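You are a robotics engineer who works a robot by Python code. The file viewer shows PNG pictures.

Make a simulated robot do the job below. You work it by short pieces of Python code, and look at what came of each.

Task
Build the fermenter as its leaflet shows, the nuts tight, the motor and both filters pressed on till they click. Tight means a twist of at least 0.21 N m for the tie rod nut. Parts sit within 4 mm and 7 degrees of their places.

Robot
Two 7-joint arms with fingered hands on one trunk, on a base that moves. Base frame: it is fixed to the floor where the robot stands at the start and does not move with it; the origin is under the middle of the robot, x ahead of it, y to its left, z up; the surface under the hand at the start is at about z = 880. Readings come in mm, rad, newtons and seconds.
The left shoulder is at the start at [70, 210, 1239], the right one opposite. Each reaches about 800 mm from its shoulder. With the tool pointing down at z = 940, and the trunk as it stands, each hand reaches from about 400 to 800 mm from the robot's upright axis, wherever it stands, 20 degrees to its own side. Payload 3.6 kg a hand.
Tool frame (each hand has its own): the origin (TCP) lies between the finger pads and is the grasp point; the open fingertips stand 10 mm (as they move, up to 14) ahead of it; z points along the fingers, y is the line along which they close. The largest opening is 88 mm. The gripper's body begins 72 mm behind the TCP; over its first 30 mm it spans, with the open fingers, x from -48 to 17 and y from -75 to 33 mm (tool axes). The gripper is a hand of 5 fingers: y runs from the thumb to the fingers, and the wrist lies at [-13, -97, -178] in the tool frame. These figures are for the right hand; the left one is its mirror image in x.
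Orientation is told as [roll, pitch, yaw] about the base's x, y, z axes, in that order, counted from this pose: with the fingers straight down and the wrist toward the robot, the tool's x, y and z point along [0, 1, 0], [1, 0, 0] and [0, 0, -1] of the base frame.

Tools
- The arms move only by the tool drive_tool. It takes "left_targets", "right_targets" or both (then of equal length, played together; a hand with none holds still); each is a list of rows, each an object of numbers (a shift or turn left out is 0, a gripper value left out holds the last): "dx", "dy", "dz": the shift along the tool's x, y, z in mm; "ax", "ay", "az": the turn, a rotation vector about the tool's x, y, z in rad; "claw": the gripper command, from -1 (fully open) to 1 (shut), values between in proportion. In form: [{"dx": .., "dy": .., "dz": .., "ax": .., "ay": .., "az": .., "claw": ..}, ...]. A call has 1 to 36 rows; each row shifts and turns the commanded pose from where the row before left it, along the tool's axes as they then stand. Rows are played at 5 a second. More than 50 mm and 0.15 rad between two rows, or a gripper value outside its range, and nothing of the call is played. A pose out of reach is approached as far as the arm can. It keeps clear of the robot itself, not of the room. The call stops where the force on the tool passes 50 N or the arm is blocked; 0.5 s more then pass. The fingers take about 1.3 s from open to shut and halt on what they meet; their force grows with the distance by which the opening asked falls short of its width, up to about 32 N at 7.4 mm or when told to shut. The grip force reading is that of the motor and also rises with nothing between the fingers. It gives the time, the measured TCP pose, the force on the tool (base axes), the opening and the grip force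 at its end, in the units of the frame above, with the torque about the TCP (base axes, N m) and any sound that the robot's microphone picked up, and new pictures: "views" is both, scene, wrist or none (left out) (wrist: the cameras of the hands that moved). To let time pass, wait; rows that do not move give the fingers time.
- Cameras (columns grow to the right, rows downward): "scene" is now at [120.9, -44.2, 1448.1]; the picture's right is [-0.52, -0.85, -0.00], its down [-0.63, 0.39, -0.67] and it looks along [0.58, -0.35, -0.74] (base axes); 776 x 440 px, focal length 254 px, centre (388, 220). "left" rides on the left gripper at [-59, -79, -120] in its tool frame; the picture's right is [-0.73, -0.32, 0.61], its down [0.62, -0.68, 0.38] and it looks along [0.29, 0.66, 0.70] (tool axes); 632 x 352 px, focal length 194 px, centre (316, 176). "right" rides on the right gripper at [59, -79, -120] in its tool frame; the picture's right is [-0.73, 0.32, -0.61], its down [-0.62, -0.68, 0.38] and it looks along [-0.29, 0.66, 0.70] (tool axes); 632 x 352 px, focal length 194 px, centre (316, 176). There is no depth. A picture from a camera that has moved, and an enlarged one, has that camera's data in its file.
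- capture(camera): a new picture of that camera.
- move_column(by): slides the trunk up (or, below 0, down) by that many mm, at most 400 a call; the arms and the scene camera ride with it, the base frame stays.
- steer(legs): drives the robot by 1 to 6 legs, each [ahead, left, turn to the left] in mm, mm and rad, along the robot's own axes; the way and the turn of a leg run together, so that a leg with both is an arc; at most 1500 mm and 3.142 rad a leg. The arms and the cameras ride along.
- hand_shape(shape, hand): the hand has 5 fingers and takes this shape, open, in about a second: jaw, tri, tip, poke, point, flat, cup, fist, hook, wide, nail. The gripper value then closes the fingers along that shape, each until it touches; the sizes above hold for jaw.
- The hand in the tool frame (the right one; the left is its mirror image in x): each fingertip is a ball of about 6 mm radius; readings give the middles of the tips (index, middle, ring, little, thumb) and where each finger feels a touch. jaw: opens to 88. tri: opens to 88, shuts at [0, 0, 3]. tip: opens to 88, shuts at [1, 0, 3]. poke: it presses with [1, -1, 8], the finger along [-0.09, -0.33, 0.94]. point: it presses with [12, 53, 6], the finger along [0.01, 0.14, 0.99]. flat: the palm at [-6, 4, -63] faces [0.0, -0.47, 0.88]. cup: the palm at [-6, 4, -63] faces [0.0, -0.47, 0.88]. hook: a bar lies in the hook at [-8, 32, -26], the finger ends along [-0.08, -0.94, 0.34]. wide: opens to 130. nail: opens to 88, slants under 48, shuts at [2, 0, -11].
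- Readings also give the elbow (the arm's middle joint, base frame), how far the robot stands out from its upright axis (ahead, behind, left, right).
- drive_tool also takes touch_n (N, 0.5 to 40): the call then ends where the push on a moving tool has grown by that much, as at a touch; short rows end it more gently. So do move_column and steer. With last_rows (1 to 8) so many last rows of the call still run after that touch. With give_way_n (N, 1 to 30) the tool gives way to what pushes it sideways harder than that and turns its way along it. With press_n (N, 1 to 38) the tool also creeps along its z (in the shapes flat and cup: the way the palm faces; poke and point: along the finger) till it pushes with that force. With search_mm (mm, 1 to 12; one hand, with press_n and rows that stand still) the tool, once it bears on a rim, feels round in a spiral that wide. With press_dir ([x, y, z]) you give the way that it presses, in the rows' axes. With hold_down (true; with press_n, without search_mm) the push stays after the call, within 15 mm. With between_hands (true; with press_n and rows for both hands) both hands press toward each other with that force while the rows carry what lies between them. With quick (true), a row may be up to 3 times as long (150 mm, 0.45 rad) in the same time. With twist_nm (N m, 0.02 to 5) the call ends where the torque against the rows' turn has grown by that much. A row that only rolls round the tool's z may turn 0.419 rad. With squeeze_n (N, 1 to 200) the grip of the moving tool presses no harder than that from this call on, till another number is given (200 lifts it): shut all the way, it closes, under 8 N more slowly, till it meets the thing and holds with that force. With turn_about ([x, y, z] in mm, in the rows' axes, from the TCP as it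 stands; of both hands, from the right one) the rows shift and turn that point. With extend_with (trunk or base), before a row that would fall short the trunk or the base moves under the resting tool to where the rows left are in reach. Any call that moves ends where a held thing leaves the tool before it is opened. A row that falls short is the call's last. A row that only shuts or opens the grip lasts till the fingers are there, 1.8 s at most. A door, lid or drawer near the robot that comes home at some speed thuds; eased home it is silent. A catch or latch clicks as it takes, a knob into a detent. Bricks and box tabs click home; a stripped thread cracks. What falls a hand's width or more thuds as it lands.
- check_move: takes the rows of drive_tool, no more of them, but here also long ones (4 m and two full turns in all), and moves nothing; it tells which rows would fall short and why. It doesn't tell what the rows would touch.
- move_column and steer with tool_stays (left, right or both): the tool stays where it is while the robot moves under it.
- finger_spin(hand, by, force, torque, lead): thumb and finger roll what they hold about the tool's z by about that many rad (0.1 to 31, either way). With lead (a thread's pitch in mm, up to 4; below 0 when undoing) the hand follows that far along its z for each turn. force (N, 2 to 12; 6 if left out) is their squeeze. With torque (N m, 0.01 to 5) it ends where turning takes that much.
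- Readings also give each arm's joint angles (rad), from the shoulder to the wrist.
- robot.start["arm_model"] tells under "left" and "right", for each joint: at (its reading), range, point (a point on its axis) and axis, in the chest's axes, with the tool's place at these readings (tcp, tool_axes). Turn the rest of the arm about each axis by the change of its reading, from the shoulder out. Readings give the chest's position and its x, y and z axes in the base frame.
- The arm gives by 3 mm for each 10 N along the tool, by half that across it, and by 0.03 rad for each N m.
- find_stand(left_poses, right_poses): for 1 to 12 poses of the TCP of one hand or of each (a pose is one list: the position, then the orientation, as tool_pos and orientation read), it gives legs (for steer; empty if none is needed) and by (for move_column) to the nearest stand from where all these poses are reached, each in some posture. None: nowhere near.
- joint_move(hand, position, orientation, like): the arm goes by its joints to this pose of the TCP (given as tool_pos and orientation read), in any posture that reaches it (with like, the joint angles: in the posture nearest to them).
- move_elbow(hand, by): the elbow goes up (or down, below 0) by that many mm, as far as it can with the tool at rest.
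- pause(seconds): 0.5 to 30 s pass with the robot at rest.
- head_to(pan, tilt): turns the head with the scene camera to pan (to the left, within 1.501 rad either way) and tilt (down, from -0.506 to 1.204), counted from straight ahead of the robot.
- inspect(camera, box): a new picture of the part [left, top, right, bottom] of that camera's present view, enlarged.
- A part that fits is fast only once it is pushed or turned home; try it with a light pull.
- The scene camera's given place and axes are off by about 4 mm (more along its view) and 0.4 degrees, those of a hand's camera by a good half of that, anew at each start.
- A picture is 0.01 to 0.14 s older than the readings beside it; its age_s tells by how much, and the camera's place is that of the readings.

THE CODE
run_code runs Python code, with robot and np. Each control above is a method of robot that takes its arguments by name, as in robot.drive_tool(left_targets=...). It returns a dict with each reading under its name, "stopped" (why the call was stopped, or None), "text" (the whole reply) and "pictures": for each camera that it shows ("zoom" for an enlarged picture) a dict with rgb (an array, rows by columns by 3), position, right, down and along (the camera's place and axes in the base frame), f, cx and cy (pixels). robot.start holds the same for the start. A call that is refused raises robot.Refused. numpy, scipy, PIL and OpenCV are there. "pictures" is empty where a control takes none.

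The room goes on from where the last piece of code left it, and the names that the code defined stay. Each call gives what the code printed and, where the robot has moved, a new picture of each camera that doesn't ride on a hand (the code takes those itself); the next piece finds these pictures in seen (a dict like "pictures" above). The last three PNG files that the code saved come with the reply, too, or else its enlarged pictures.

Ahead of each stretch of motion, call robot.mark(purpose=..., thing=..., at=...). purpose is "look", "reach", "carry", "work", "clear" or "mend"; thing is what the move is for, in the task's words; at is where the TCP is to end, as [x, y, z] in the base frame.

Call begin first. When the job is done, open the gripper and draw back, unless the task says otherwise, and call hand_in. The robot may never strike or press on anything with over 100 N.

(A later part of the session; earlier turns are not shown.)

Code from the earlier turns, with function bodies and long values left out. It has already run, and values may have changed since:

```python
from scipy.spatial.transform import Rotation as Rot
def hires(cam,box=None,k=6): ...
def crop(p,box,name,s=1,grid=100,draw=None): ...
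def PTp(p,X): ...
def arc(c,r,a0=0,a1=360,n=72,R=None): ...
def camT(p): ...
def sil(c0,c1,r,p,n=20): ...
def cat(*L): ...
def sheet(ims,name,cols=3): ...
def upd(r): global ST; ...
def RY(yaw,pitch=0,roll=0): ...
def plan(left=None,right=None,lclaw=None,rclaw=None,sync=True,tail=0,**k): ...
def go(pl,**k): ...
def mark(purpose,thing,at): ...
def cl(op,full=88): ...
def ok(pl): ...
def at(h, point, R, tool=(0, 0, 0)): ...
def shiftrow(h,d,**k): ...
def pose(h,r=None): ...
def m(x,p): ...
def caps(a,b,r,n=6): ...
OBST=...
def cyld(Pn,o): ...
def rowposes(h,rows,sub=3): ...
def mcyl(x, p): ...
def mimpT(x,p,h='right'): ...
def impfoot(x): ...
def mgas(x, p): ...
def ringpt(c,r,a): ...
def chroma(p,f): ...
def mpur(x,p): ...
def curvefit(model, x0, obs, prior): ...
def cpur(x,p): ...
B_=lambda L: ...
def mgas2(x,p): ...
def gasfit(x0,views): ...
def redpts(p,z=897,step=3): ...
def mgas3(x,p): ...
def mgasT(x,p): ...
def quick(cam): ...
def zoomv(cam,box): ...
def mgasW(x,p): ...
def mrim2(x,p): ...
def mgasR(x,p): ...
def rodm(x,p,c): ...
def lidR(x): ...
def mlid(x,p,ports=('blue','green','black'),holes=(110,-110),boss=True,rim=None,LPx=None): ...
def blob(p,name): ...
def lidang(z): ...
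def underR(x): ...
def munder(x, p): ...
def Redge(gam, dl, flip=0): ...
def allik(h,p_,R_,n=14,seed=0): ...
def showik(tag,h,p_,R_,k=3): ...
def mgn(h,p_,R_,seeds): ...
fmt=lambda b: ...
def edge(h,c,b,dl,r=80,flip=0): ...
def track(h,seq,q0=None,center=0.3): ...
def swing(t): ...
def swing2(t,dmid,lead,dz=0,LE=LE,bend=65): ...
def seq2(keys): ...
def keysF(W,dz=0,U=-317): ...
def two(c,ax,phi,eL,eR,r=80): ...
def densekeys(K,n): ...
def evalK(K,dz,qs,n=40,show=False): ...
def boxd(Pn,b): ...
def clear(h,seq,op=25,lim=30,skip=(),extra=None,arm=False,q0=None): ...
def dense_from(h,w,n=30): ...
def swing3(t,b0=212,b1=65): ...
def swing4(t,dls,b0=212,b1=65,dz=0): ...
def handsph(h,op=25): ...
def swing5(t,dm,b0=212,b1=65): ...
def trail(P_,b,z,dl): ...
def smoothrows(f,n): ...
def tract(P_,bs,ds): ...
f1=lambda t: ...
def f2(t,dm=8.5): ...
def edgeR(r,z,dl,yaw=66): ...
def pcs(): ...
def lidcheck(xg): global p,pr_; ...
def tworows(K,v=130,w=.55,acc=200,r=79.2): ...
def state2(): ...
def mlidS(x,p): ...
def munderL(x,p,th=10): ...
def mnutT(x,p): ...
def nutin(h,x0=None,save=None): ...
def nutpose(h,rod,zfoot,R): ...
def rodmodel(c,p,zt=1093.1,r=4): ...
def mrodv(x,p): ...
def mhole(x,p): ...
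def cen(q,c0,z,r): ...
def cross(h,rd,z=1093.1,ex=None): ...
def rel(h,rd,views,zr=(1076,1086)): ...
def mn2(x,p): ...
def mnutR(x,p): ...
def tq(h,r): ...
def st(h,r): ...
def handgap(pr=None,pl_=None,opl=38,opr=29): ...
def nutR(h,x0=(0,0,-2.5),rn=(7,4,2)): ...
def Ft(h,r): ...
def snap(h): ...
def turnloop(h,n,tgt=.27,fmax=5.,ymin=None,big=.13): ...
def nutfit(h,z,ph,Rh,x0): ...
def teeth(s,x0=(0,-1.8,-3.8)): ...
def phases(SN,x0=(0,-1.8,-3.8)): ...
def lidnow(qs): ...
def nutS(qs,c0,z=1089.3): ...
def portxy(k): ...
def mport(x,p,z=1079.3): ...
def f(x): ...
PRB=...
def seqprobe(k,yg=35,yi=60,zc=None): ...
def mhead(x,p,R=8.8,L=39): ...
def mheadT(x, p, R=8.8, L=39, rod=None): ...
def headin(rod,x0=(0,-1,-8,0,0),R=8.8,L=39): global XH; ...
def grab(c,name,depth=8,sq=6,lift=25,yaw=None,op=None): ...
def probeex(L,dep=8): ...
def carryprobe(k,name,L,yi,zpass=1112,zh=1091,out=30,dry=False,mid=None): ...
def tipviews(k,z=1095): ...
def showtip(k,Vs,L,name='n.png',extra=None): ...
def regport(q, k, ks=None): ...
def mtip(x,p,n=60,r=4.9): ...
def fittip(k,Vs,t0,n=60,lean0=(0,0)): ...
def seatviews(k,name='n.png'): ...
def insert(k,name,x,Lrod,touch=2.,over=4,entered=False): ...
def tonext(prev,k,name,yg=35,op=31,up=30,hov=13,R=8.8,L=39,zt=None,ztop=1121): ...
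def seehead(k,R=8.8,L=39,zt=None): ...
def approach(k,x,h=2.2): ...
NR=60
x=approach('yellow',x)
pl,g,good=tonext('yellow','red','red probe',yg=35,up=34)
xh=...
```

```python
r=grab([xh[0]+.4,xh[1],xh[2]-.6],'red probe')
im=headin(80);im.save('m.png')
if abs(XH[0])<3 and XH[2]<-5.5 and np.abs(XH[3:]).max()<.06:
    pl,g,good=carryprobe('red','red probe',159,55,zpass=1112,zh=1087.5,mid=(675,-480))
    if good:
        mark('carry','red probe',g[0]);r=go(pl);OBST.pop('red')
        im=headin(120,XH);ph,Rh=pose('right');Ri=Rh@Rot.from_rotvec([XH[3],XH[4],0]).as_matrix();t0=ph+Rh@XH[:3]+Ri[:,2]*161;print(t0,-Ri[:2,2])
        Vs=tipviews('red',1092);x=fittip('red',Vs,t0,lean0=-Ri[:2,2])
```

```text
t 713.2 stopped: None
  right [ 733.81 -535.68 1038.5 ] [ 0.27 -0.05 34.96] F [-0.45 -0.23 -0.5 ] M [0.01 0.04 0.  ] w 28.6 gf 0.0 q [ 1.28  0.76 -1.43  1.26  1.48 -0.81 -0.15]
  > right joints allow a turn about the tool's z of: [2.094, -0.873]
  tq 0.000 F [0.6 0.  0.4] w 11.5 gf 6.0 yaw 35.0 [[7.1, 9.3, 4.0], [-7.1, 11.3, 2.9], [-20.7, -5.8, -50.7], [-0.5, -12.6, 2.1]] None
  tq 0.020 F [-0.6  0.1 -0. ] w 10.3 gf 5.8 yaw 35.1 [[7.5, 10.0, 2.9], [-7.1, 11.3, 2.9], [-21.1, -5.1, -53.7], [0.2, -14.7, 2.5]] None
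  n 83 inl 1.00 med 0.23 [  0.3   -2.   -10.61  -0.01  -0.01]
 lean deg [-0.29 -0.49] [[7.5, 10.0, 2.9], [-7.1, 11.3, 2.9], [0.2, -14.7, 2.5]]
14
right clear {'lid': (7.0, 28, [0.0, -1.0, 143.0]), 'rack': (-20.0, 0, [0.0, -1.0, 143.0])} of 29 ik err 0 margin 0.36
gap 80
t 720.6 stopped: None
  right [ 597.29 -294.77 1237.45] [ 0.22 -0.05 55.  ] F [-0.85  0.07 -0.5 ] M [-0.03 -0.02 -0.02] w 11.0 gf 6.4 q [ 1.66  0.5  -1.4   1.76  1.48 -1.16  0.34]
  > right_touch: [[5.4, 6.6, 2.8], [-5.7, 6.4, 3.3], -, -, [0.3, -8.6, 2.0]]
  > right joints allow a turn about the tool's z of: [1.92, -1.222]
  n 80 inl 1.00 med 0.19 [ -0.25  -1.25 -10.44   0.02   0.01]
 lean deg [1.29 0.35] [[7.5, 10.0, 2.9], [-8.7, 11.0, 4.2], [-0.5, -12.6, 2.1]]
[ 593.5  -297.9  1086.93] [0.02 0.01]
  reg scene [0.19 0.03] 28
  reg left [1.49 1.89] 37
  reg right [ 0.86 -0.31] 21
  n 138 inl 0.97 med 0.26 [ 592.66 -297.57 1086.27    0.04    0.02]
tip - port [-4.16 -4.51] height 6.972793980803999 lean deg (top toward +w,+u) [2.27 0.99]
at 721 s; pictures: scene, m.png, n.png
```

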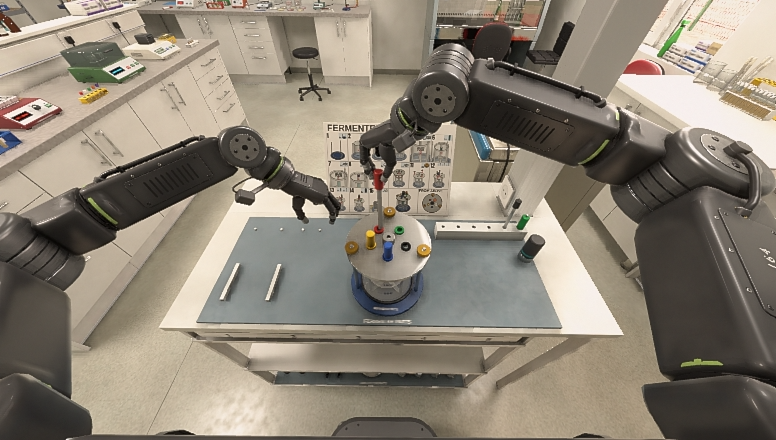

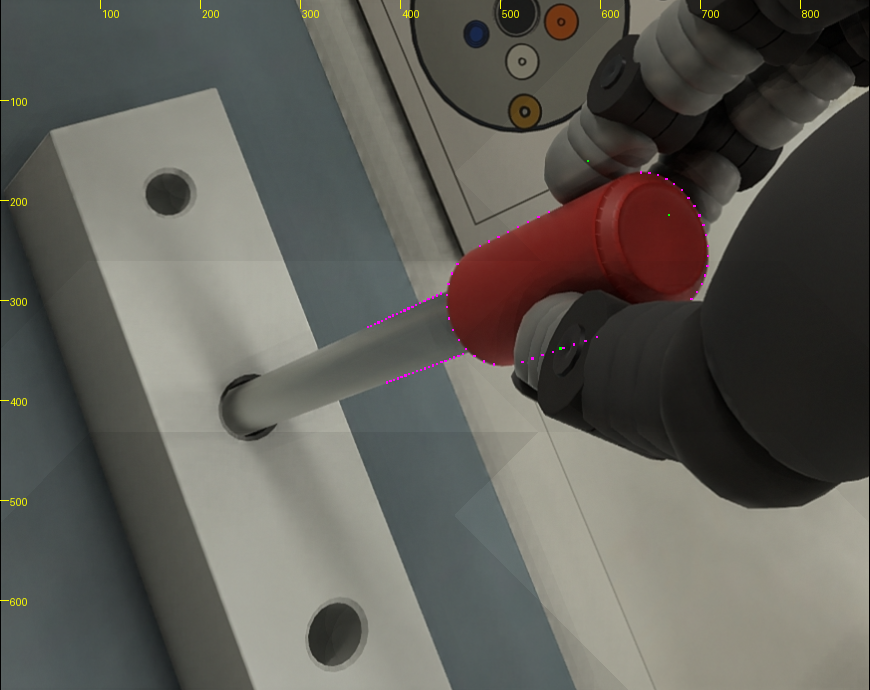

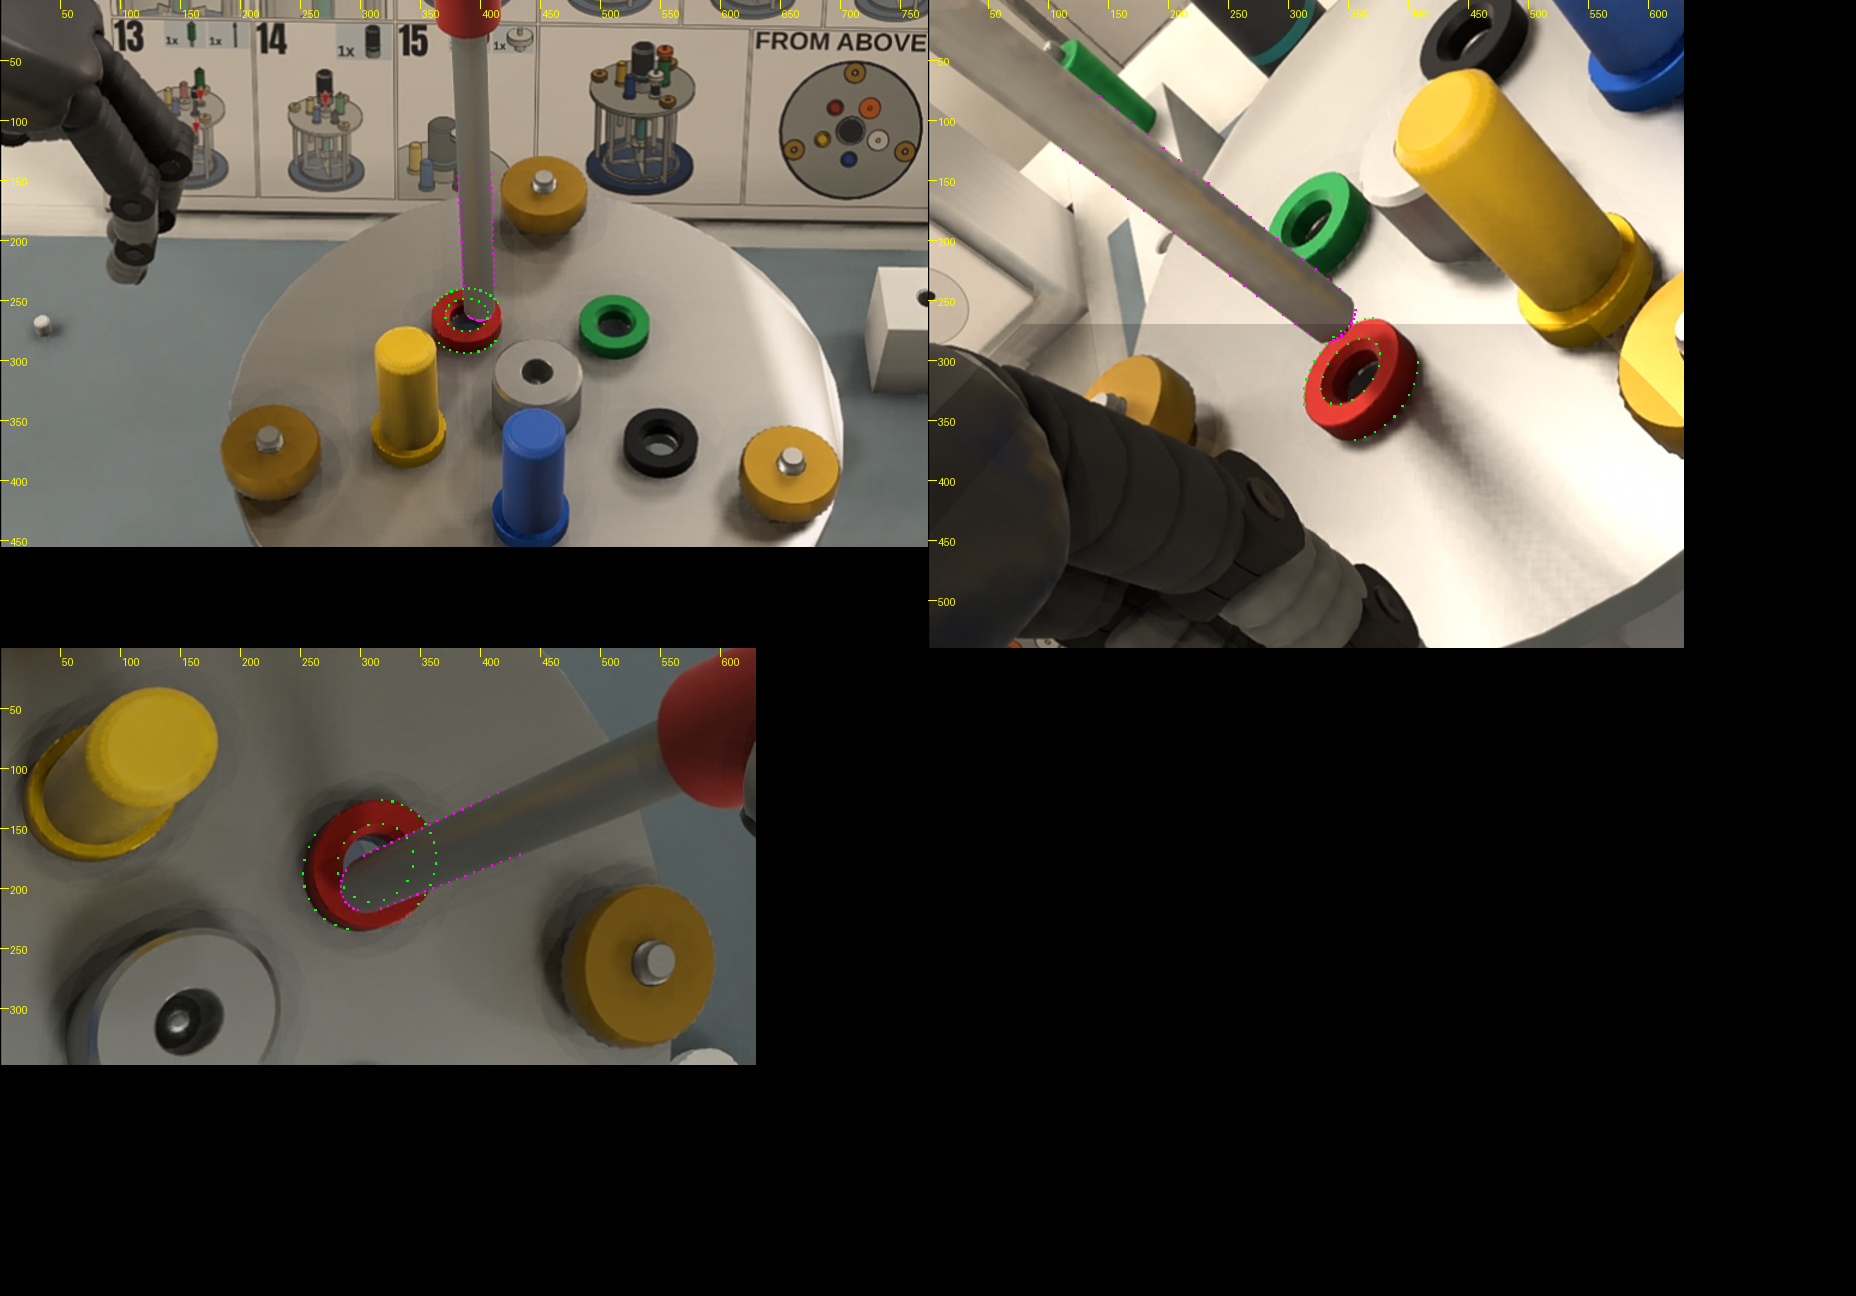

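```python
x=approach('red',x,2.5)
if np.linalg.norm(x[:2]-portxy('red'))<1.3 and x[2]>1079.3:
    r=insert('red','red probe',x,120);seatviews('red','m.png')
```

```text
tq 0.010 F [ 0.5 -0.3  1. ] w 11.0 gf 5.8 yaw 55.1 [[7.5, 10.0, 2.9], [-8.7, 11.0, 4.2], [-21.2, -1.8, -55.2], [-0.5, -12.6, 2.1]] None
  reg scene [ 0.09 -0.03] 34
  reg left [1.46 1.94] 31
  reg right [ 0.15 -0.73] 25
  n 137 inl 0.99 med 0.24 [ 597.11 -292.75 1082.02    0.04    0.02]
tip - port [0.28 0.31] height 2.7207935330438886 lean deg (top toward +w,+u) [2.3  1.03]
t 729.5 stopped: stopped in row 24 (right hand): the force on the tool changed by as much as was asked; the commanded pose now lies on the row's line, as far along as the tool got
  right [ 596.26 -292.83 1110.62] [ 0.23  0.03 55.13] F [-0.14 -0.25  0.5 ] M [-0.    0.01  0.  ] w 8.6 gf 6.1 q [ 1.47  0.52 -1.55  1.8   1.25 -0.95  0.4 ]
  > right_touch: [[4.5, 5.7, 3.0], [-6.4, 7.6, 3.4], -, -, [-0.4, -8.8, 2.9]]
  > right joints allow a turn about the tool's z of: [2.269, -1.396]
  > stopped in row 24 (right hand): the force on the tool changed by as much as was asked; the commanded pose now lies on the row's line, as far along as the tool got
rows 25 went 121.4359818502553 expected 122.72079353304389
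at 730 s; pictures: scene, n.png, m.png
```

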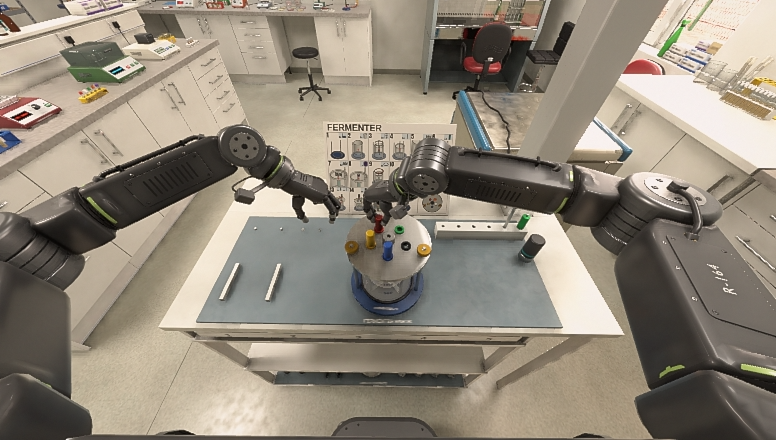

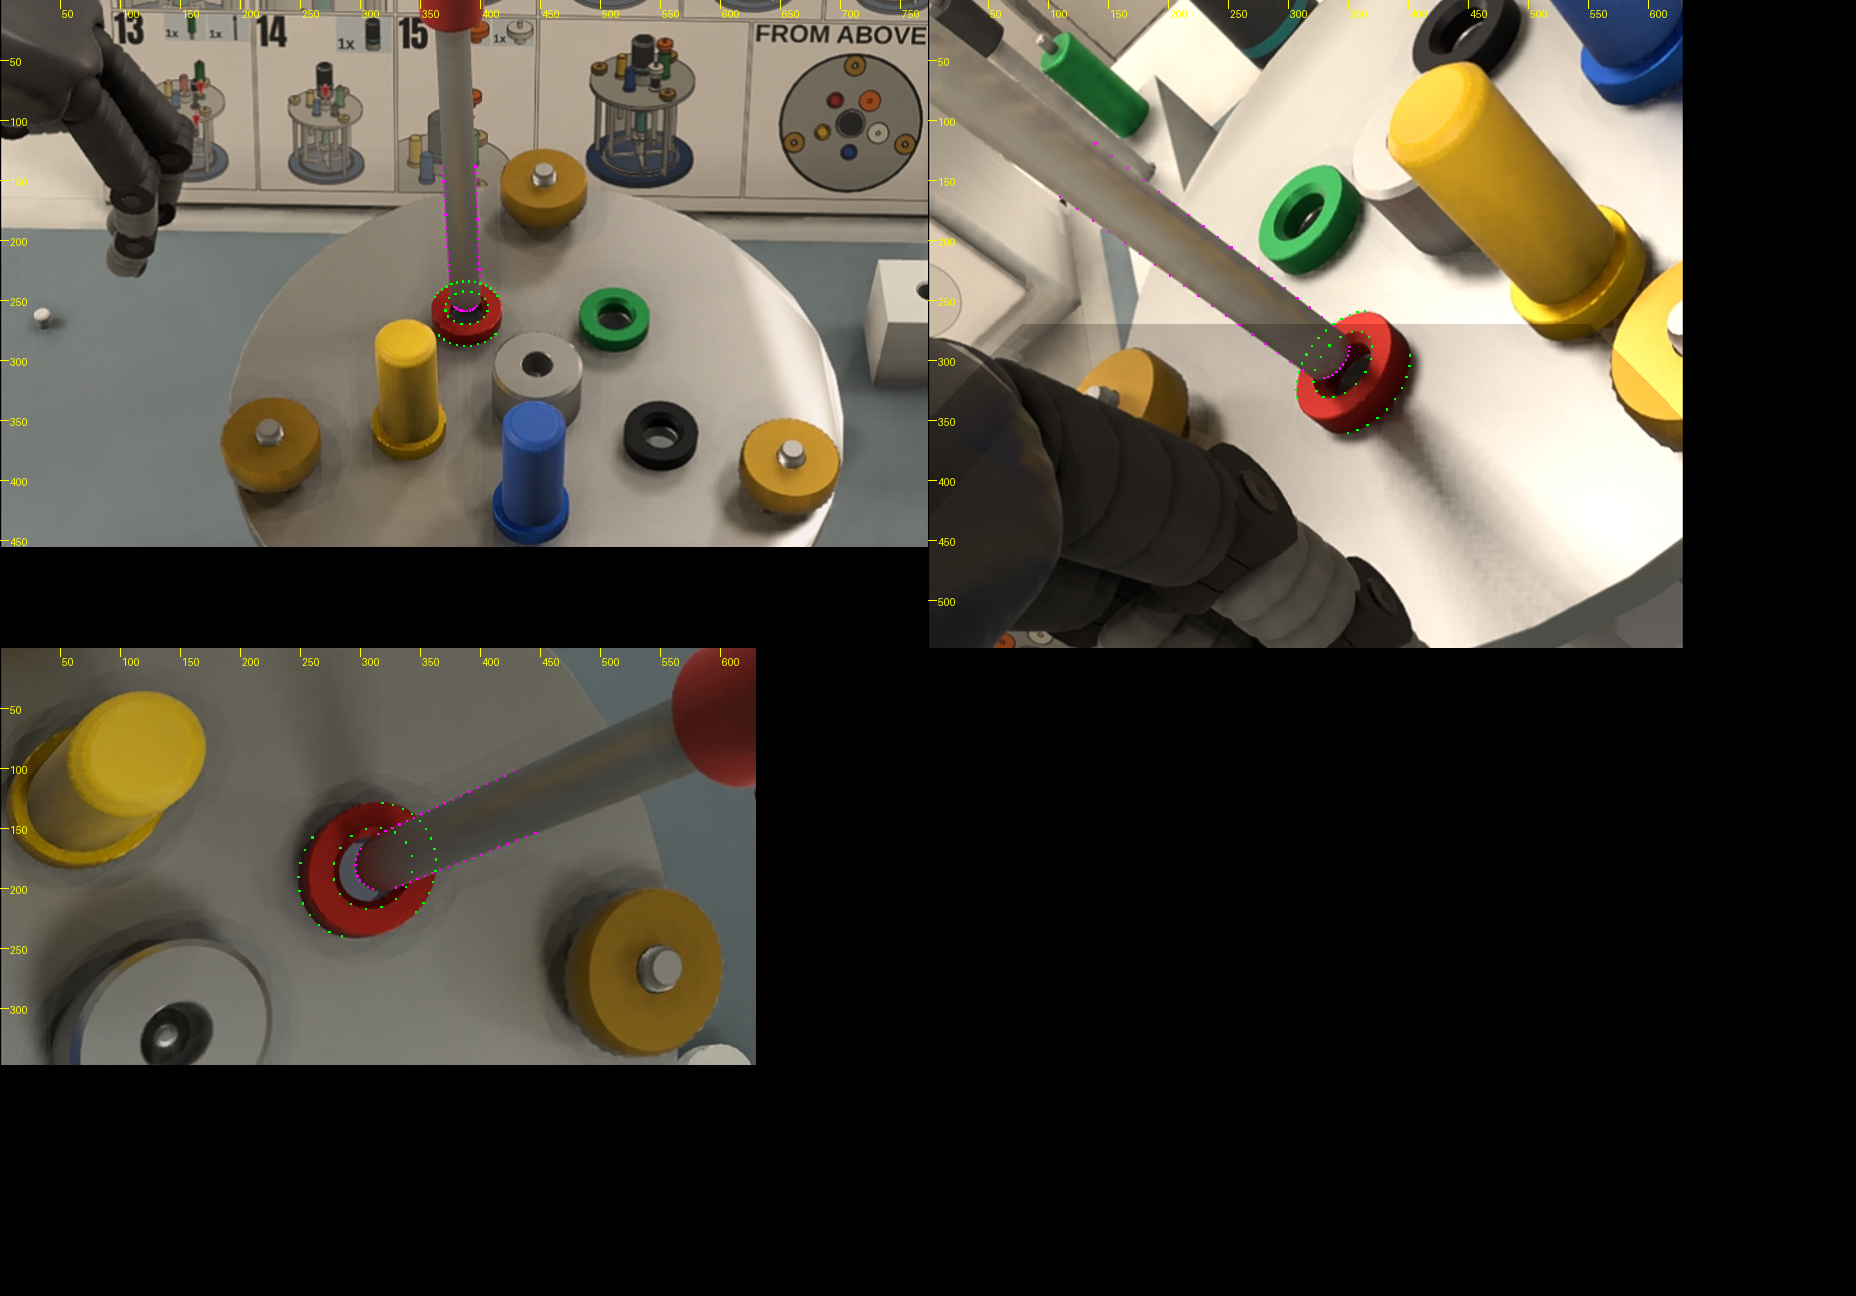

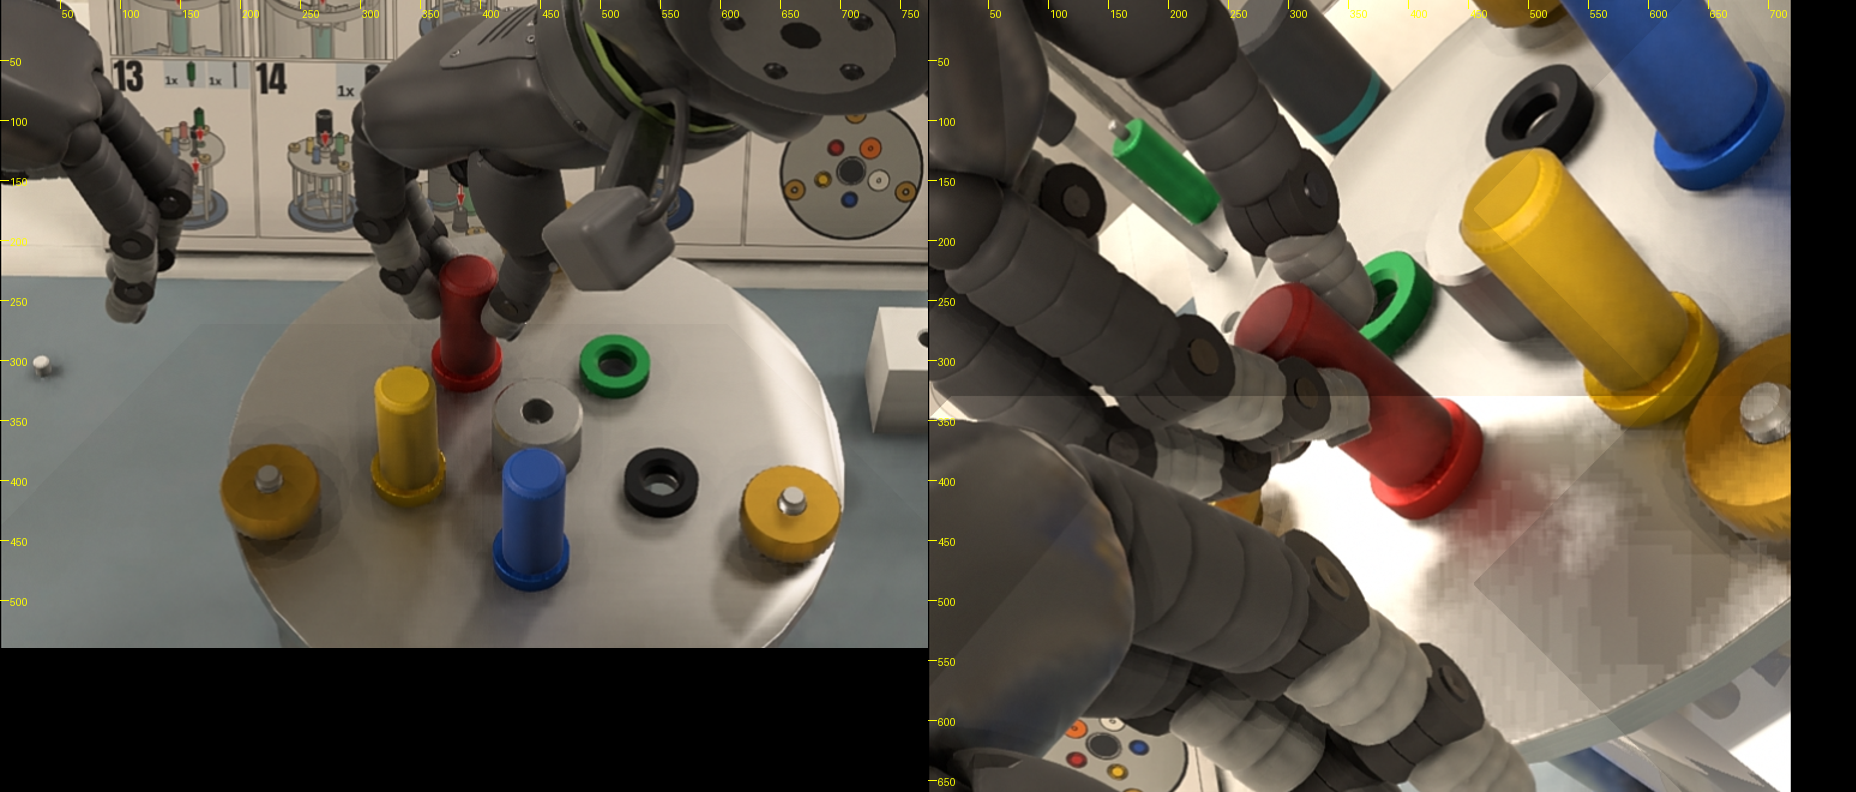

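```python
OBST['hred']=(*portxy('red'),9,1073,1121)
p0,R0=pose('right');xy,zt=PRB['green'];g=(np.array([xy[0]-1.5,xy[1],zt+2+20.]),RY(14))
w=[(p0+[0,0,32],R0,14),(np.array([670,-600,1150.]),RY(32),60),(g[0]+[-2,-2,105],g[1],35),g]
pl=plan(right=w,rclaw=lambda i,n:cl(31) if i<3 else cl(35),v=230,w=.6,acc=450);pl['right_targets']=[dict(claw=cl(31))]+pl['right_targets']
good=ok(pl);clear('right',pl,35,25,arm=True)
for yaw in (30,45,60,75):
    gg=(np.array([*portxy('green'),1120.]),RY(yaw));print(yaw,end=' ');clear('right',[gg],35,22,skip=('lid','vessel'))
if good:
    mark('reach','green condenser',g[0]-[0,0,28]);r=go(pl);xh=seehead('green',10.9,48.4)
```

```text
right clear {'black': (23.6, 34, [7.0, 27.0, -63.0]), 'green': (8.6, 34, [-8.0, 24.0, 3.0]), 'lid': (20.1, 2, [-8.0, 24.0, 3.0]), 'boss': (7.9, 0, [0.0, -24.0, 2.0]), 'hred': (6.6, 0, [0.0, -24.0, 2.0])} of 35 ik err 0 margin 0.48
30 right clear {'nutB': (20.9, 0, [-8.0, 24.0, 3.0])} of 1 
45 right clear {'nutB': (20.3, 0, [-8.0, 24.0, 3.0]), 'hred': (17.6, 0, [1.0, 27.0, -7.0])} of 1 
60 right clear {'nutB': (21.4, 0, [-8.0, 24.0, 3.0]), 'hred': (11.7, 0, [1.0, 27.0, -7.0])} of 1 
75 right clear {'hred': (7.7, 0, [1.0, 27.0, -7.0])} of 1 
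t 735.4 stopped: None
  right [ 730.92 -728.16  999.86] [-0.18 -0.2  13.97] F [ 0.32 -0.01  0.5 ] M [0.02 0.02 0.05] w 31.5 gf 0.1 q [ 1.2   0.93 -1.42  0.99  1.63 -0.68 -0.27]
  > right joints allow a turn about the tool's z of: [1.92, -0.524]
  n 56 inl 0.86 med 0.40 [ 732.28 -726.55  984.24]
at 735 s; pictures: scene, n.png
```

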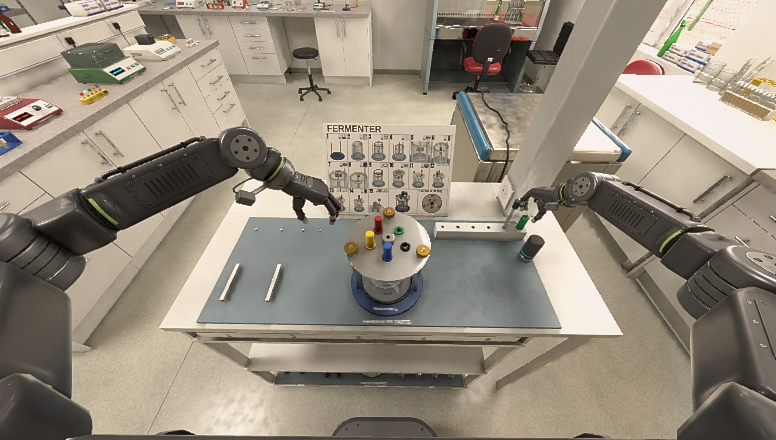

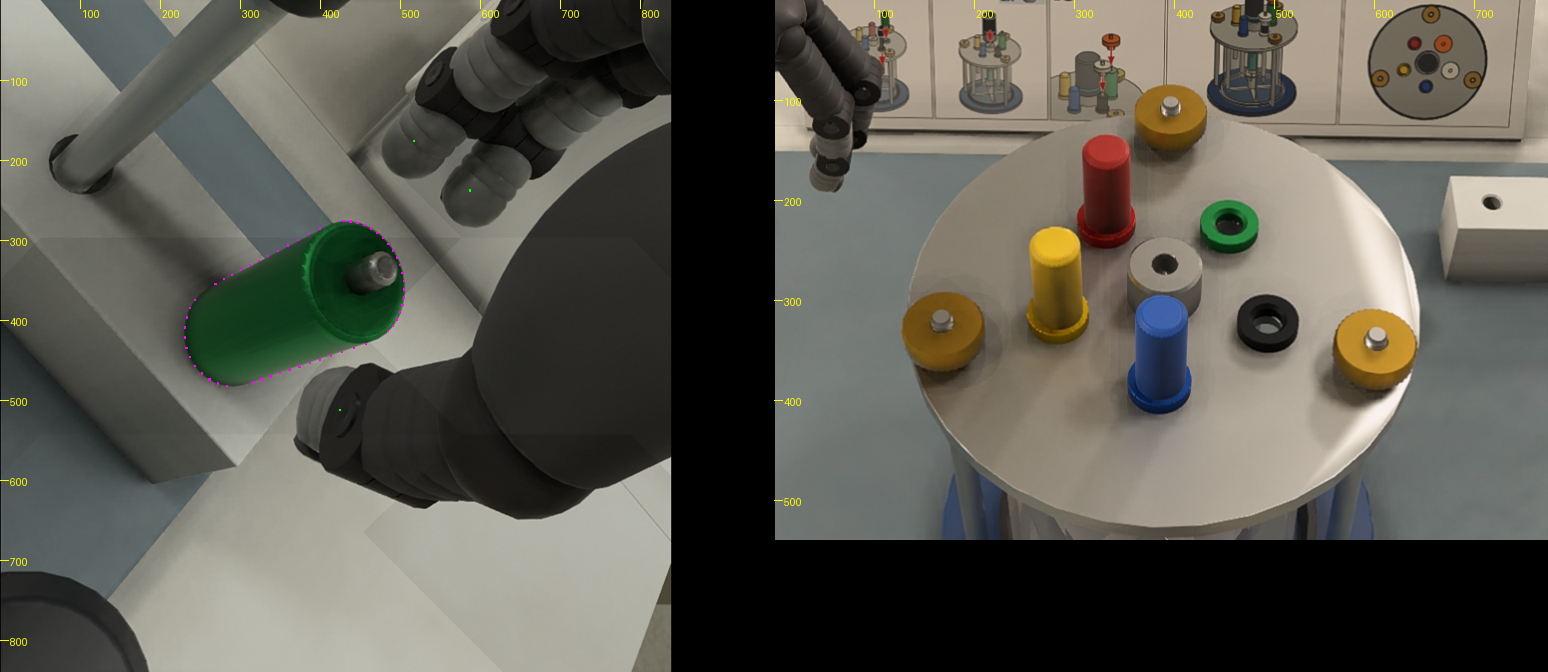

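```python
r=grab([733.0,-726.9,983.2],'green condenser',depth=7,sq=7)
im=headin(None,(0,-1,-7,0,0),10.9,48.4)
qs=quick('scene');u,v=PTp(qs,np.array([[735,-728,970.]]))[0];qs=hires('scene',[u-64,v-36,u+64,v+36])
sheet([im,crop(qs,[0,0,774,438],None,1.3)],'n.png',2)
```

```text
t 737.0 stopped: None
  right [ 735.02 -726.22  978.56] [-0.09  0.03 14.01] F [-0.36  0.52  0.3 ] M [ 0.02  0.01 -0.04] w 31.5 gf 0.2 q [ 1.16  0.87 -1.4   0.91  1.66 -0.66 -0.33]
  > right joints allow a turn about the tool's z of: [0.0, -0.349]
  tq -0.030 F [ 0.8 -0.1 -0.4] w 13.0 gf 7.1 yaw 14.0 [[7.7, 13.3, 3.0], [-6.7, 14.4, 4.0], [-20.8, -6.9, -51.2], [-0.5, -13.4, 3.0]] None
  tq -0.010 F [-0.1 -0.5  0.1] w 14.0 gf 6.6 yaw 13.9 [[7.7, 13.3, 3.0], [-7.0, 13.7, 2.4], [-20.7, -2.8, -55.1], [1.6, -13.6, 3.2]] None
  n 37 inl 0.86 med 0.46 [-0.4   0.22 -7.27  0.06  0.04]
 lean deg [3.26 2.1 ] [[7.7, 13.3, 3.0], [-7.0, 13.7, 2.4], [1.6, -13.6, 3.2]]
at 740 s; pictures: scene
```

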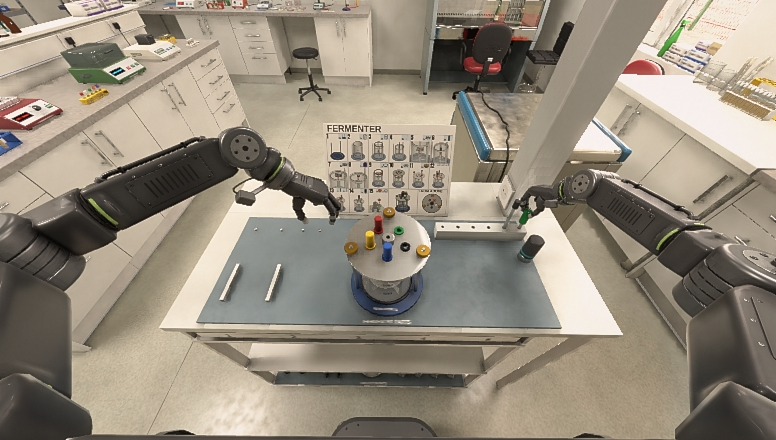

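```python
sheet([im,crop(qs,[200,0,600,438],None,1.6)],'n.png',2)
```

```text
at 740 s; pictures: n.png
```

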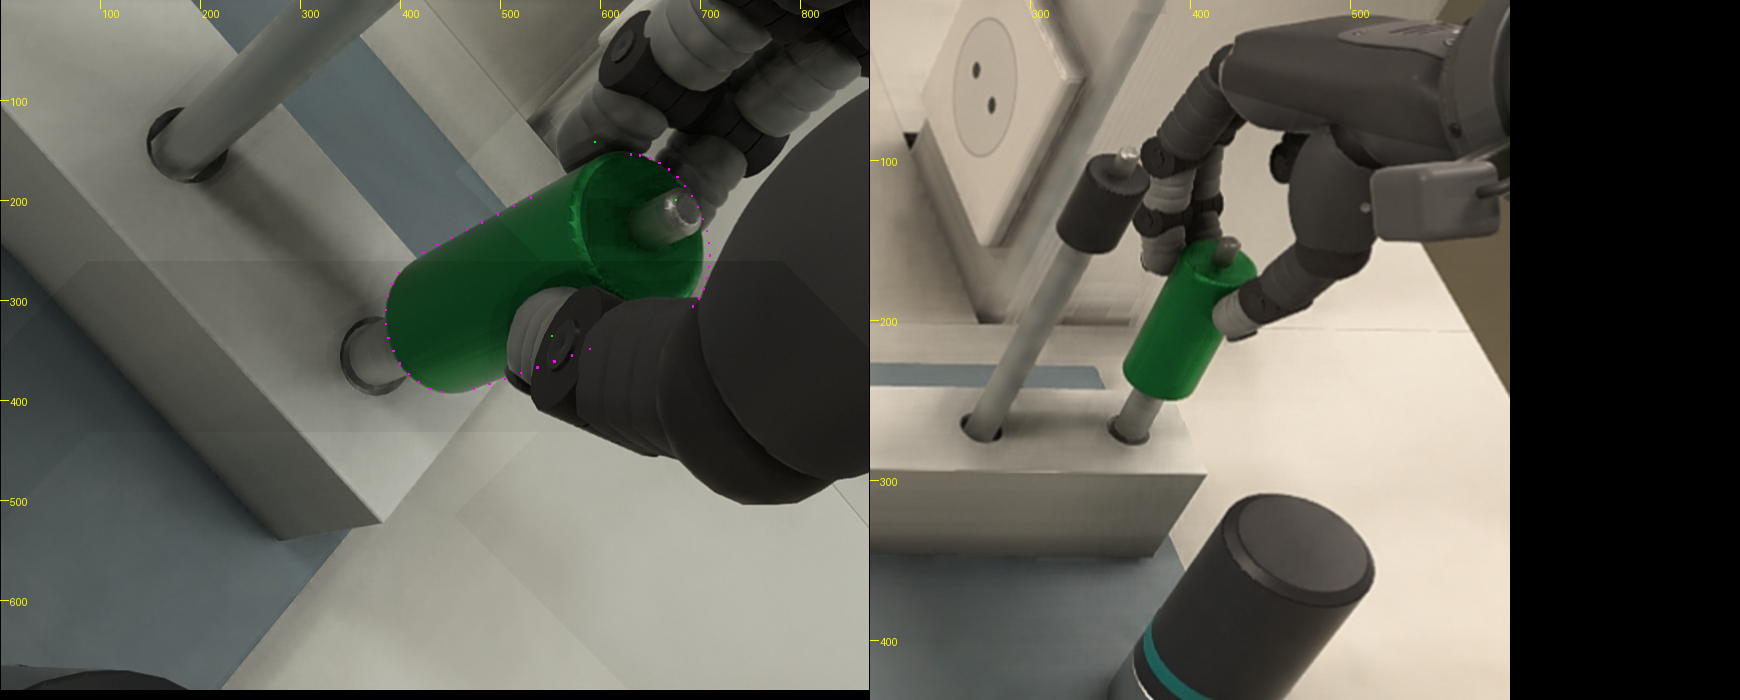

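```python
XH=np.array([0,-.3,-5.5,.02,.02]);p0,R0=pose('right');L=84;tipz=L-5.5
px=portxy('green');g=at('right',[*px,1088],RY(40),[0,-.8,tipz]);zc=1112+tipz
w=[(p0+[0,-2,60],R0,25),(np.array([690,-700,1150.]),RY(20),60),(np.array([625,-450,zc+5]),RY(36),60),(np.array([px[0]+1,px[1]-6,zc]),RY(40),14),g]
pl=plan(right=w,v=200,w=.5,acc=350);good=ok(pl);print(len(pl['right_targets']))
clear('right',pl,22,25,extra=np.array([[0,-.5,z,11] for z in (0,15,30)]+[[0,-.5,z,5.5] for z in (45,55,65,73)]),arm=True,skip=('green',))
if good:
    mark('carry','green condenser',g[0]);r=go(pl);OBST.pop('green')
    im=headin(None,XH,10.9,48.4);Vs=tipviews('green',1100);tip=showtip('green',Vs,75,extra=im)
```

```text
17
right clear {'vessel': (22.0, 34, [0.0, -0.0, 73.0]), 'black': (20.5, 0, [6.0, 26.0, -57.0]), 'lid': (8.0, 34, [0.0, -0.0, 73.0]), 'boss': (21.6, 34, [0.0, -0.0, 73.0]), 'rack': (-7.5, 0, [0.0, -0.0, 73.0])} of 35 ik err 0 margin 0.41
t 744.5 stopped: None
  right [ 596.33 -342.64 1165.72] [ 0.27  0.22 39.81] F [-0.52  0.37 -0.6 ] M [ 0.04  0.02 -0.01] w 12.9 gf 6.8 q [ 1.55  0.65 -1.48  1.94  1.2  -1.13  0.68]
  > right_touch: [[6.1, 10.2, 2.9], [-4.8, 11.3, 3.0], -, -, [0.0, -9.1, 2.3]]
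  > right joints allow a turn about the tool's z of: [2.094, -1.571]
  n 43 inl 1.00 med 0.25 [-1.19  2.44 -3.94  0.06  0.02]
 lean deg [3.69 1.39] [[6.8, 13.2, 2.7], [-7.0, 13.7, 2.4], [1.2, -14.3, 3.3]]
tip by hand model [ 593.68 -343.6  1094.86] port [ 595.35 -341.24]
at 744 s; pictures: scene, n.png
```

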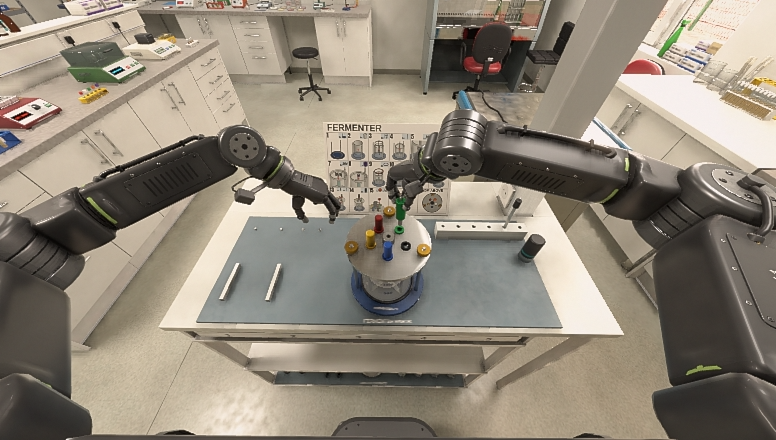

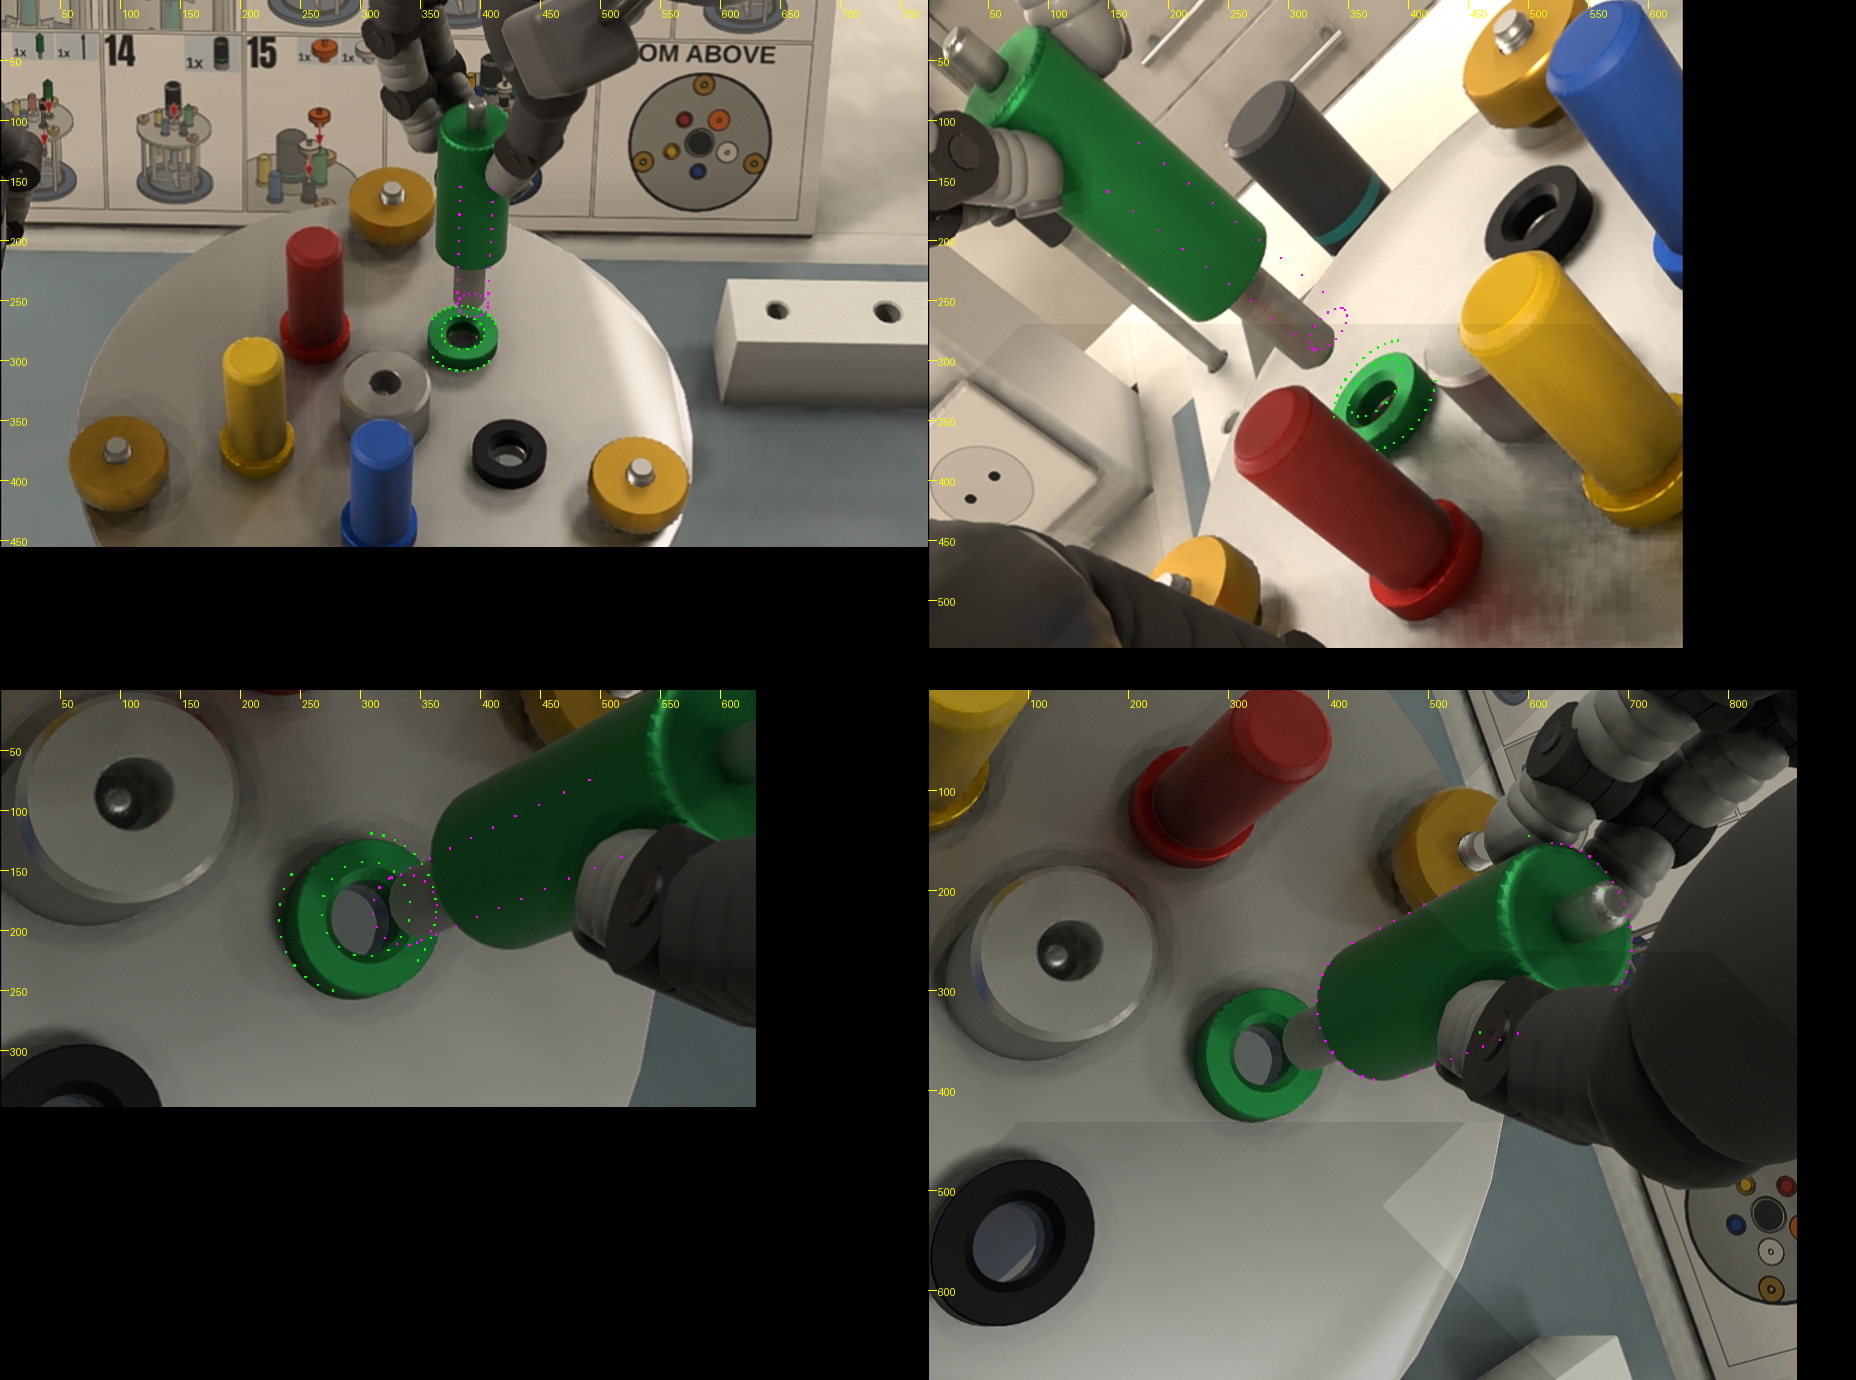

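```python
_mtip=mtip
def mtipC(x,p,n=None):
    t=np.array(x[:3]);ax=np.array([x[3],x[4],1.]);ax/=np.linalg.norm(ax);v=camT(p)-t;a0=np.degrees(np.arctan2(v[1],v[0]))
    L_=[sil(t+ax*2,t+ax*(14 if p['cam']!='right' else 6),4.9,p,8),arc(t+ax*.6,4.5,a0-60,a0+60,10),sil(t+ax*(SL+2),t+ax*(SL+(30 if p['cam']!='right' else 16)),10.9,p,12),arc(t+ax*(SL+.6),10.7,a0-60,a0+60,10)]
    return cat(*L_)
SL=24.;mtip=mtipC
x=fittip('green',Vs,[596,-343,1096],lean0=(.04,.03))
```

```text
reg scene [ 0.19 -0.11] 35
  reg left [1.45 2.32] 37
  reg right [ 0.27 -1.11] 27
  n 166 inl 0.94 med 0.27 [ 595.6  -342.27 1094.98    0.04    0.01]
tip - port [ 0.24 -1.03] height 15.684398684637245 lean deg (top toward +w,+u) [2.17 0.6 ]
at 744 s; pictures: n.png
```

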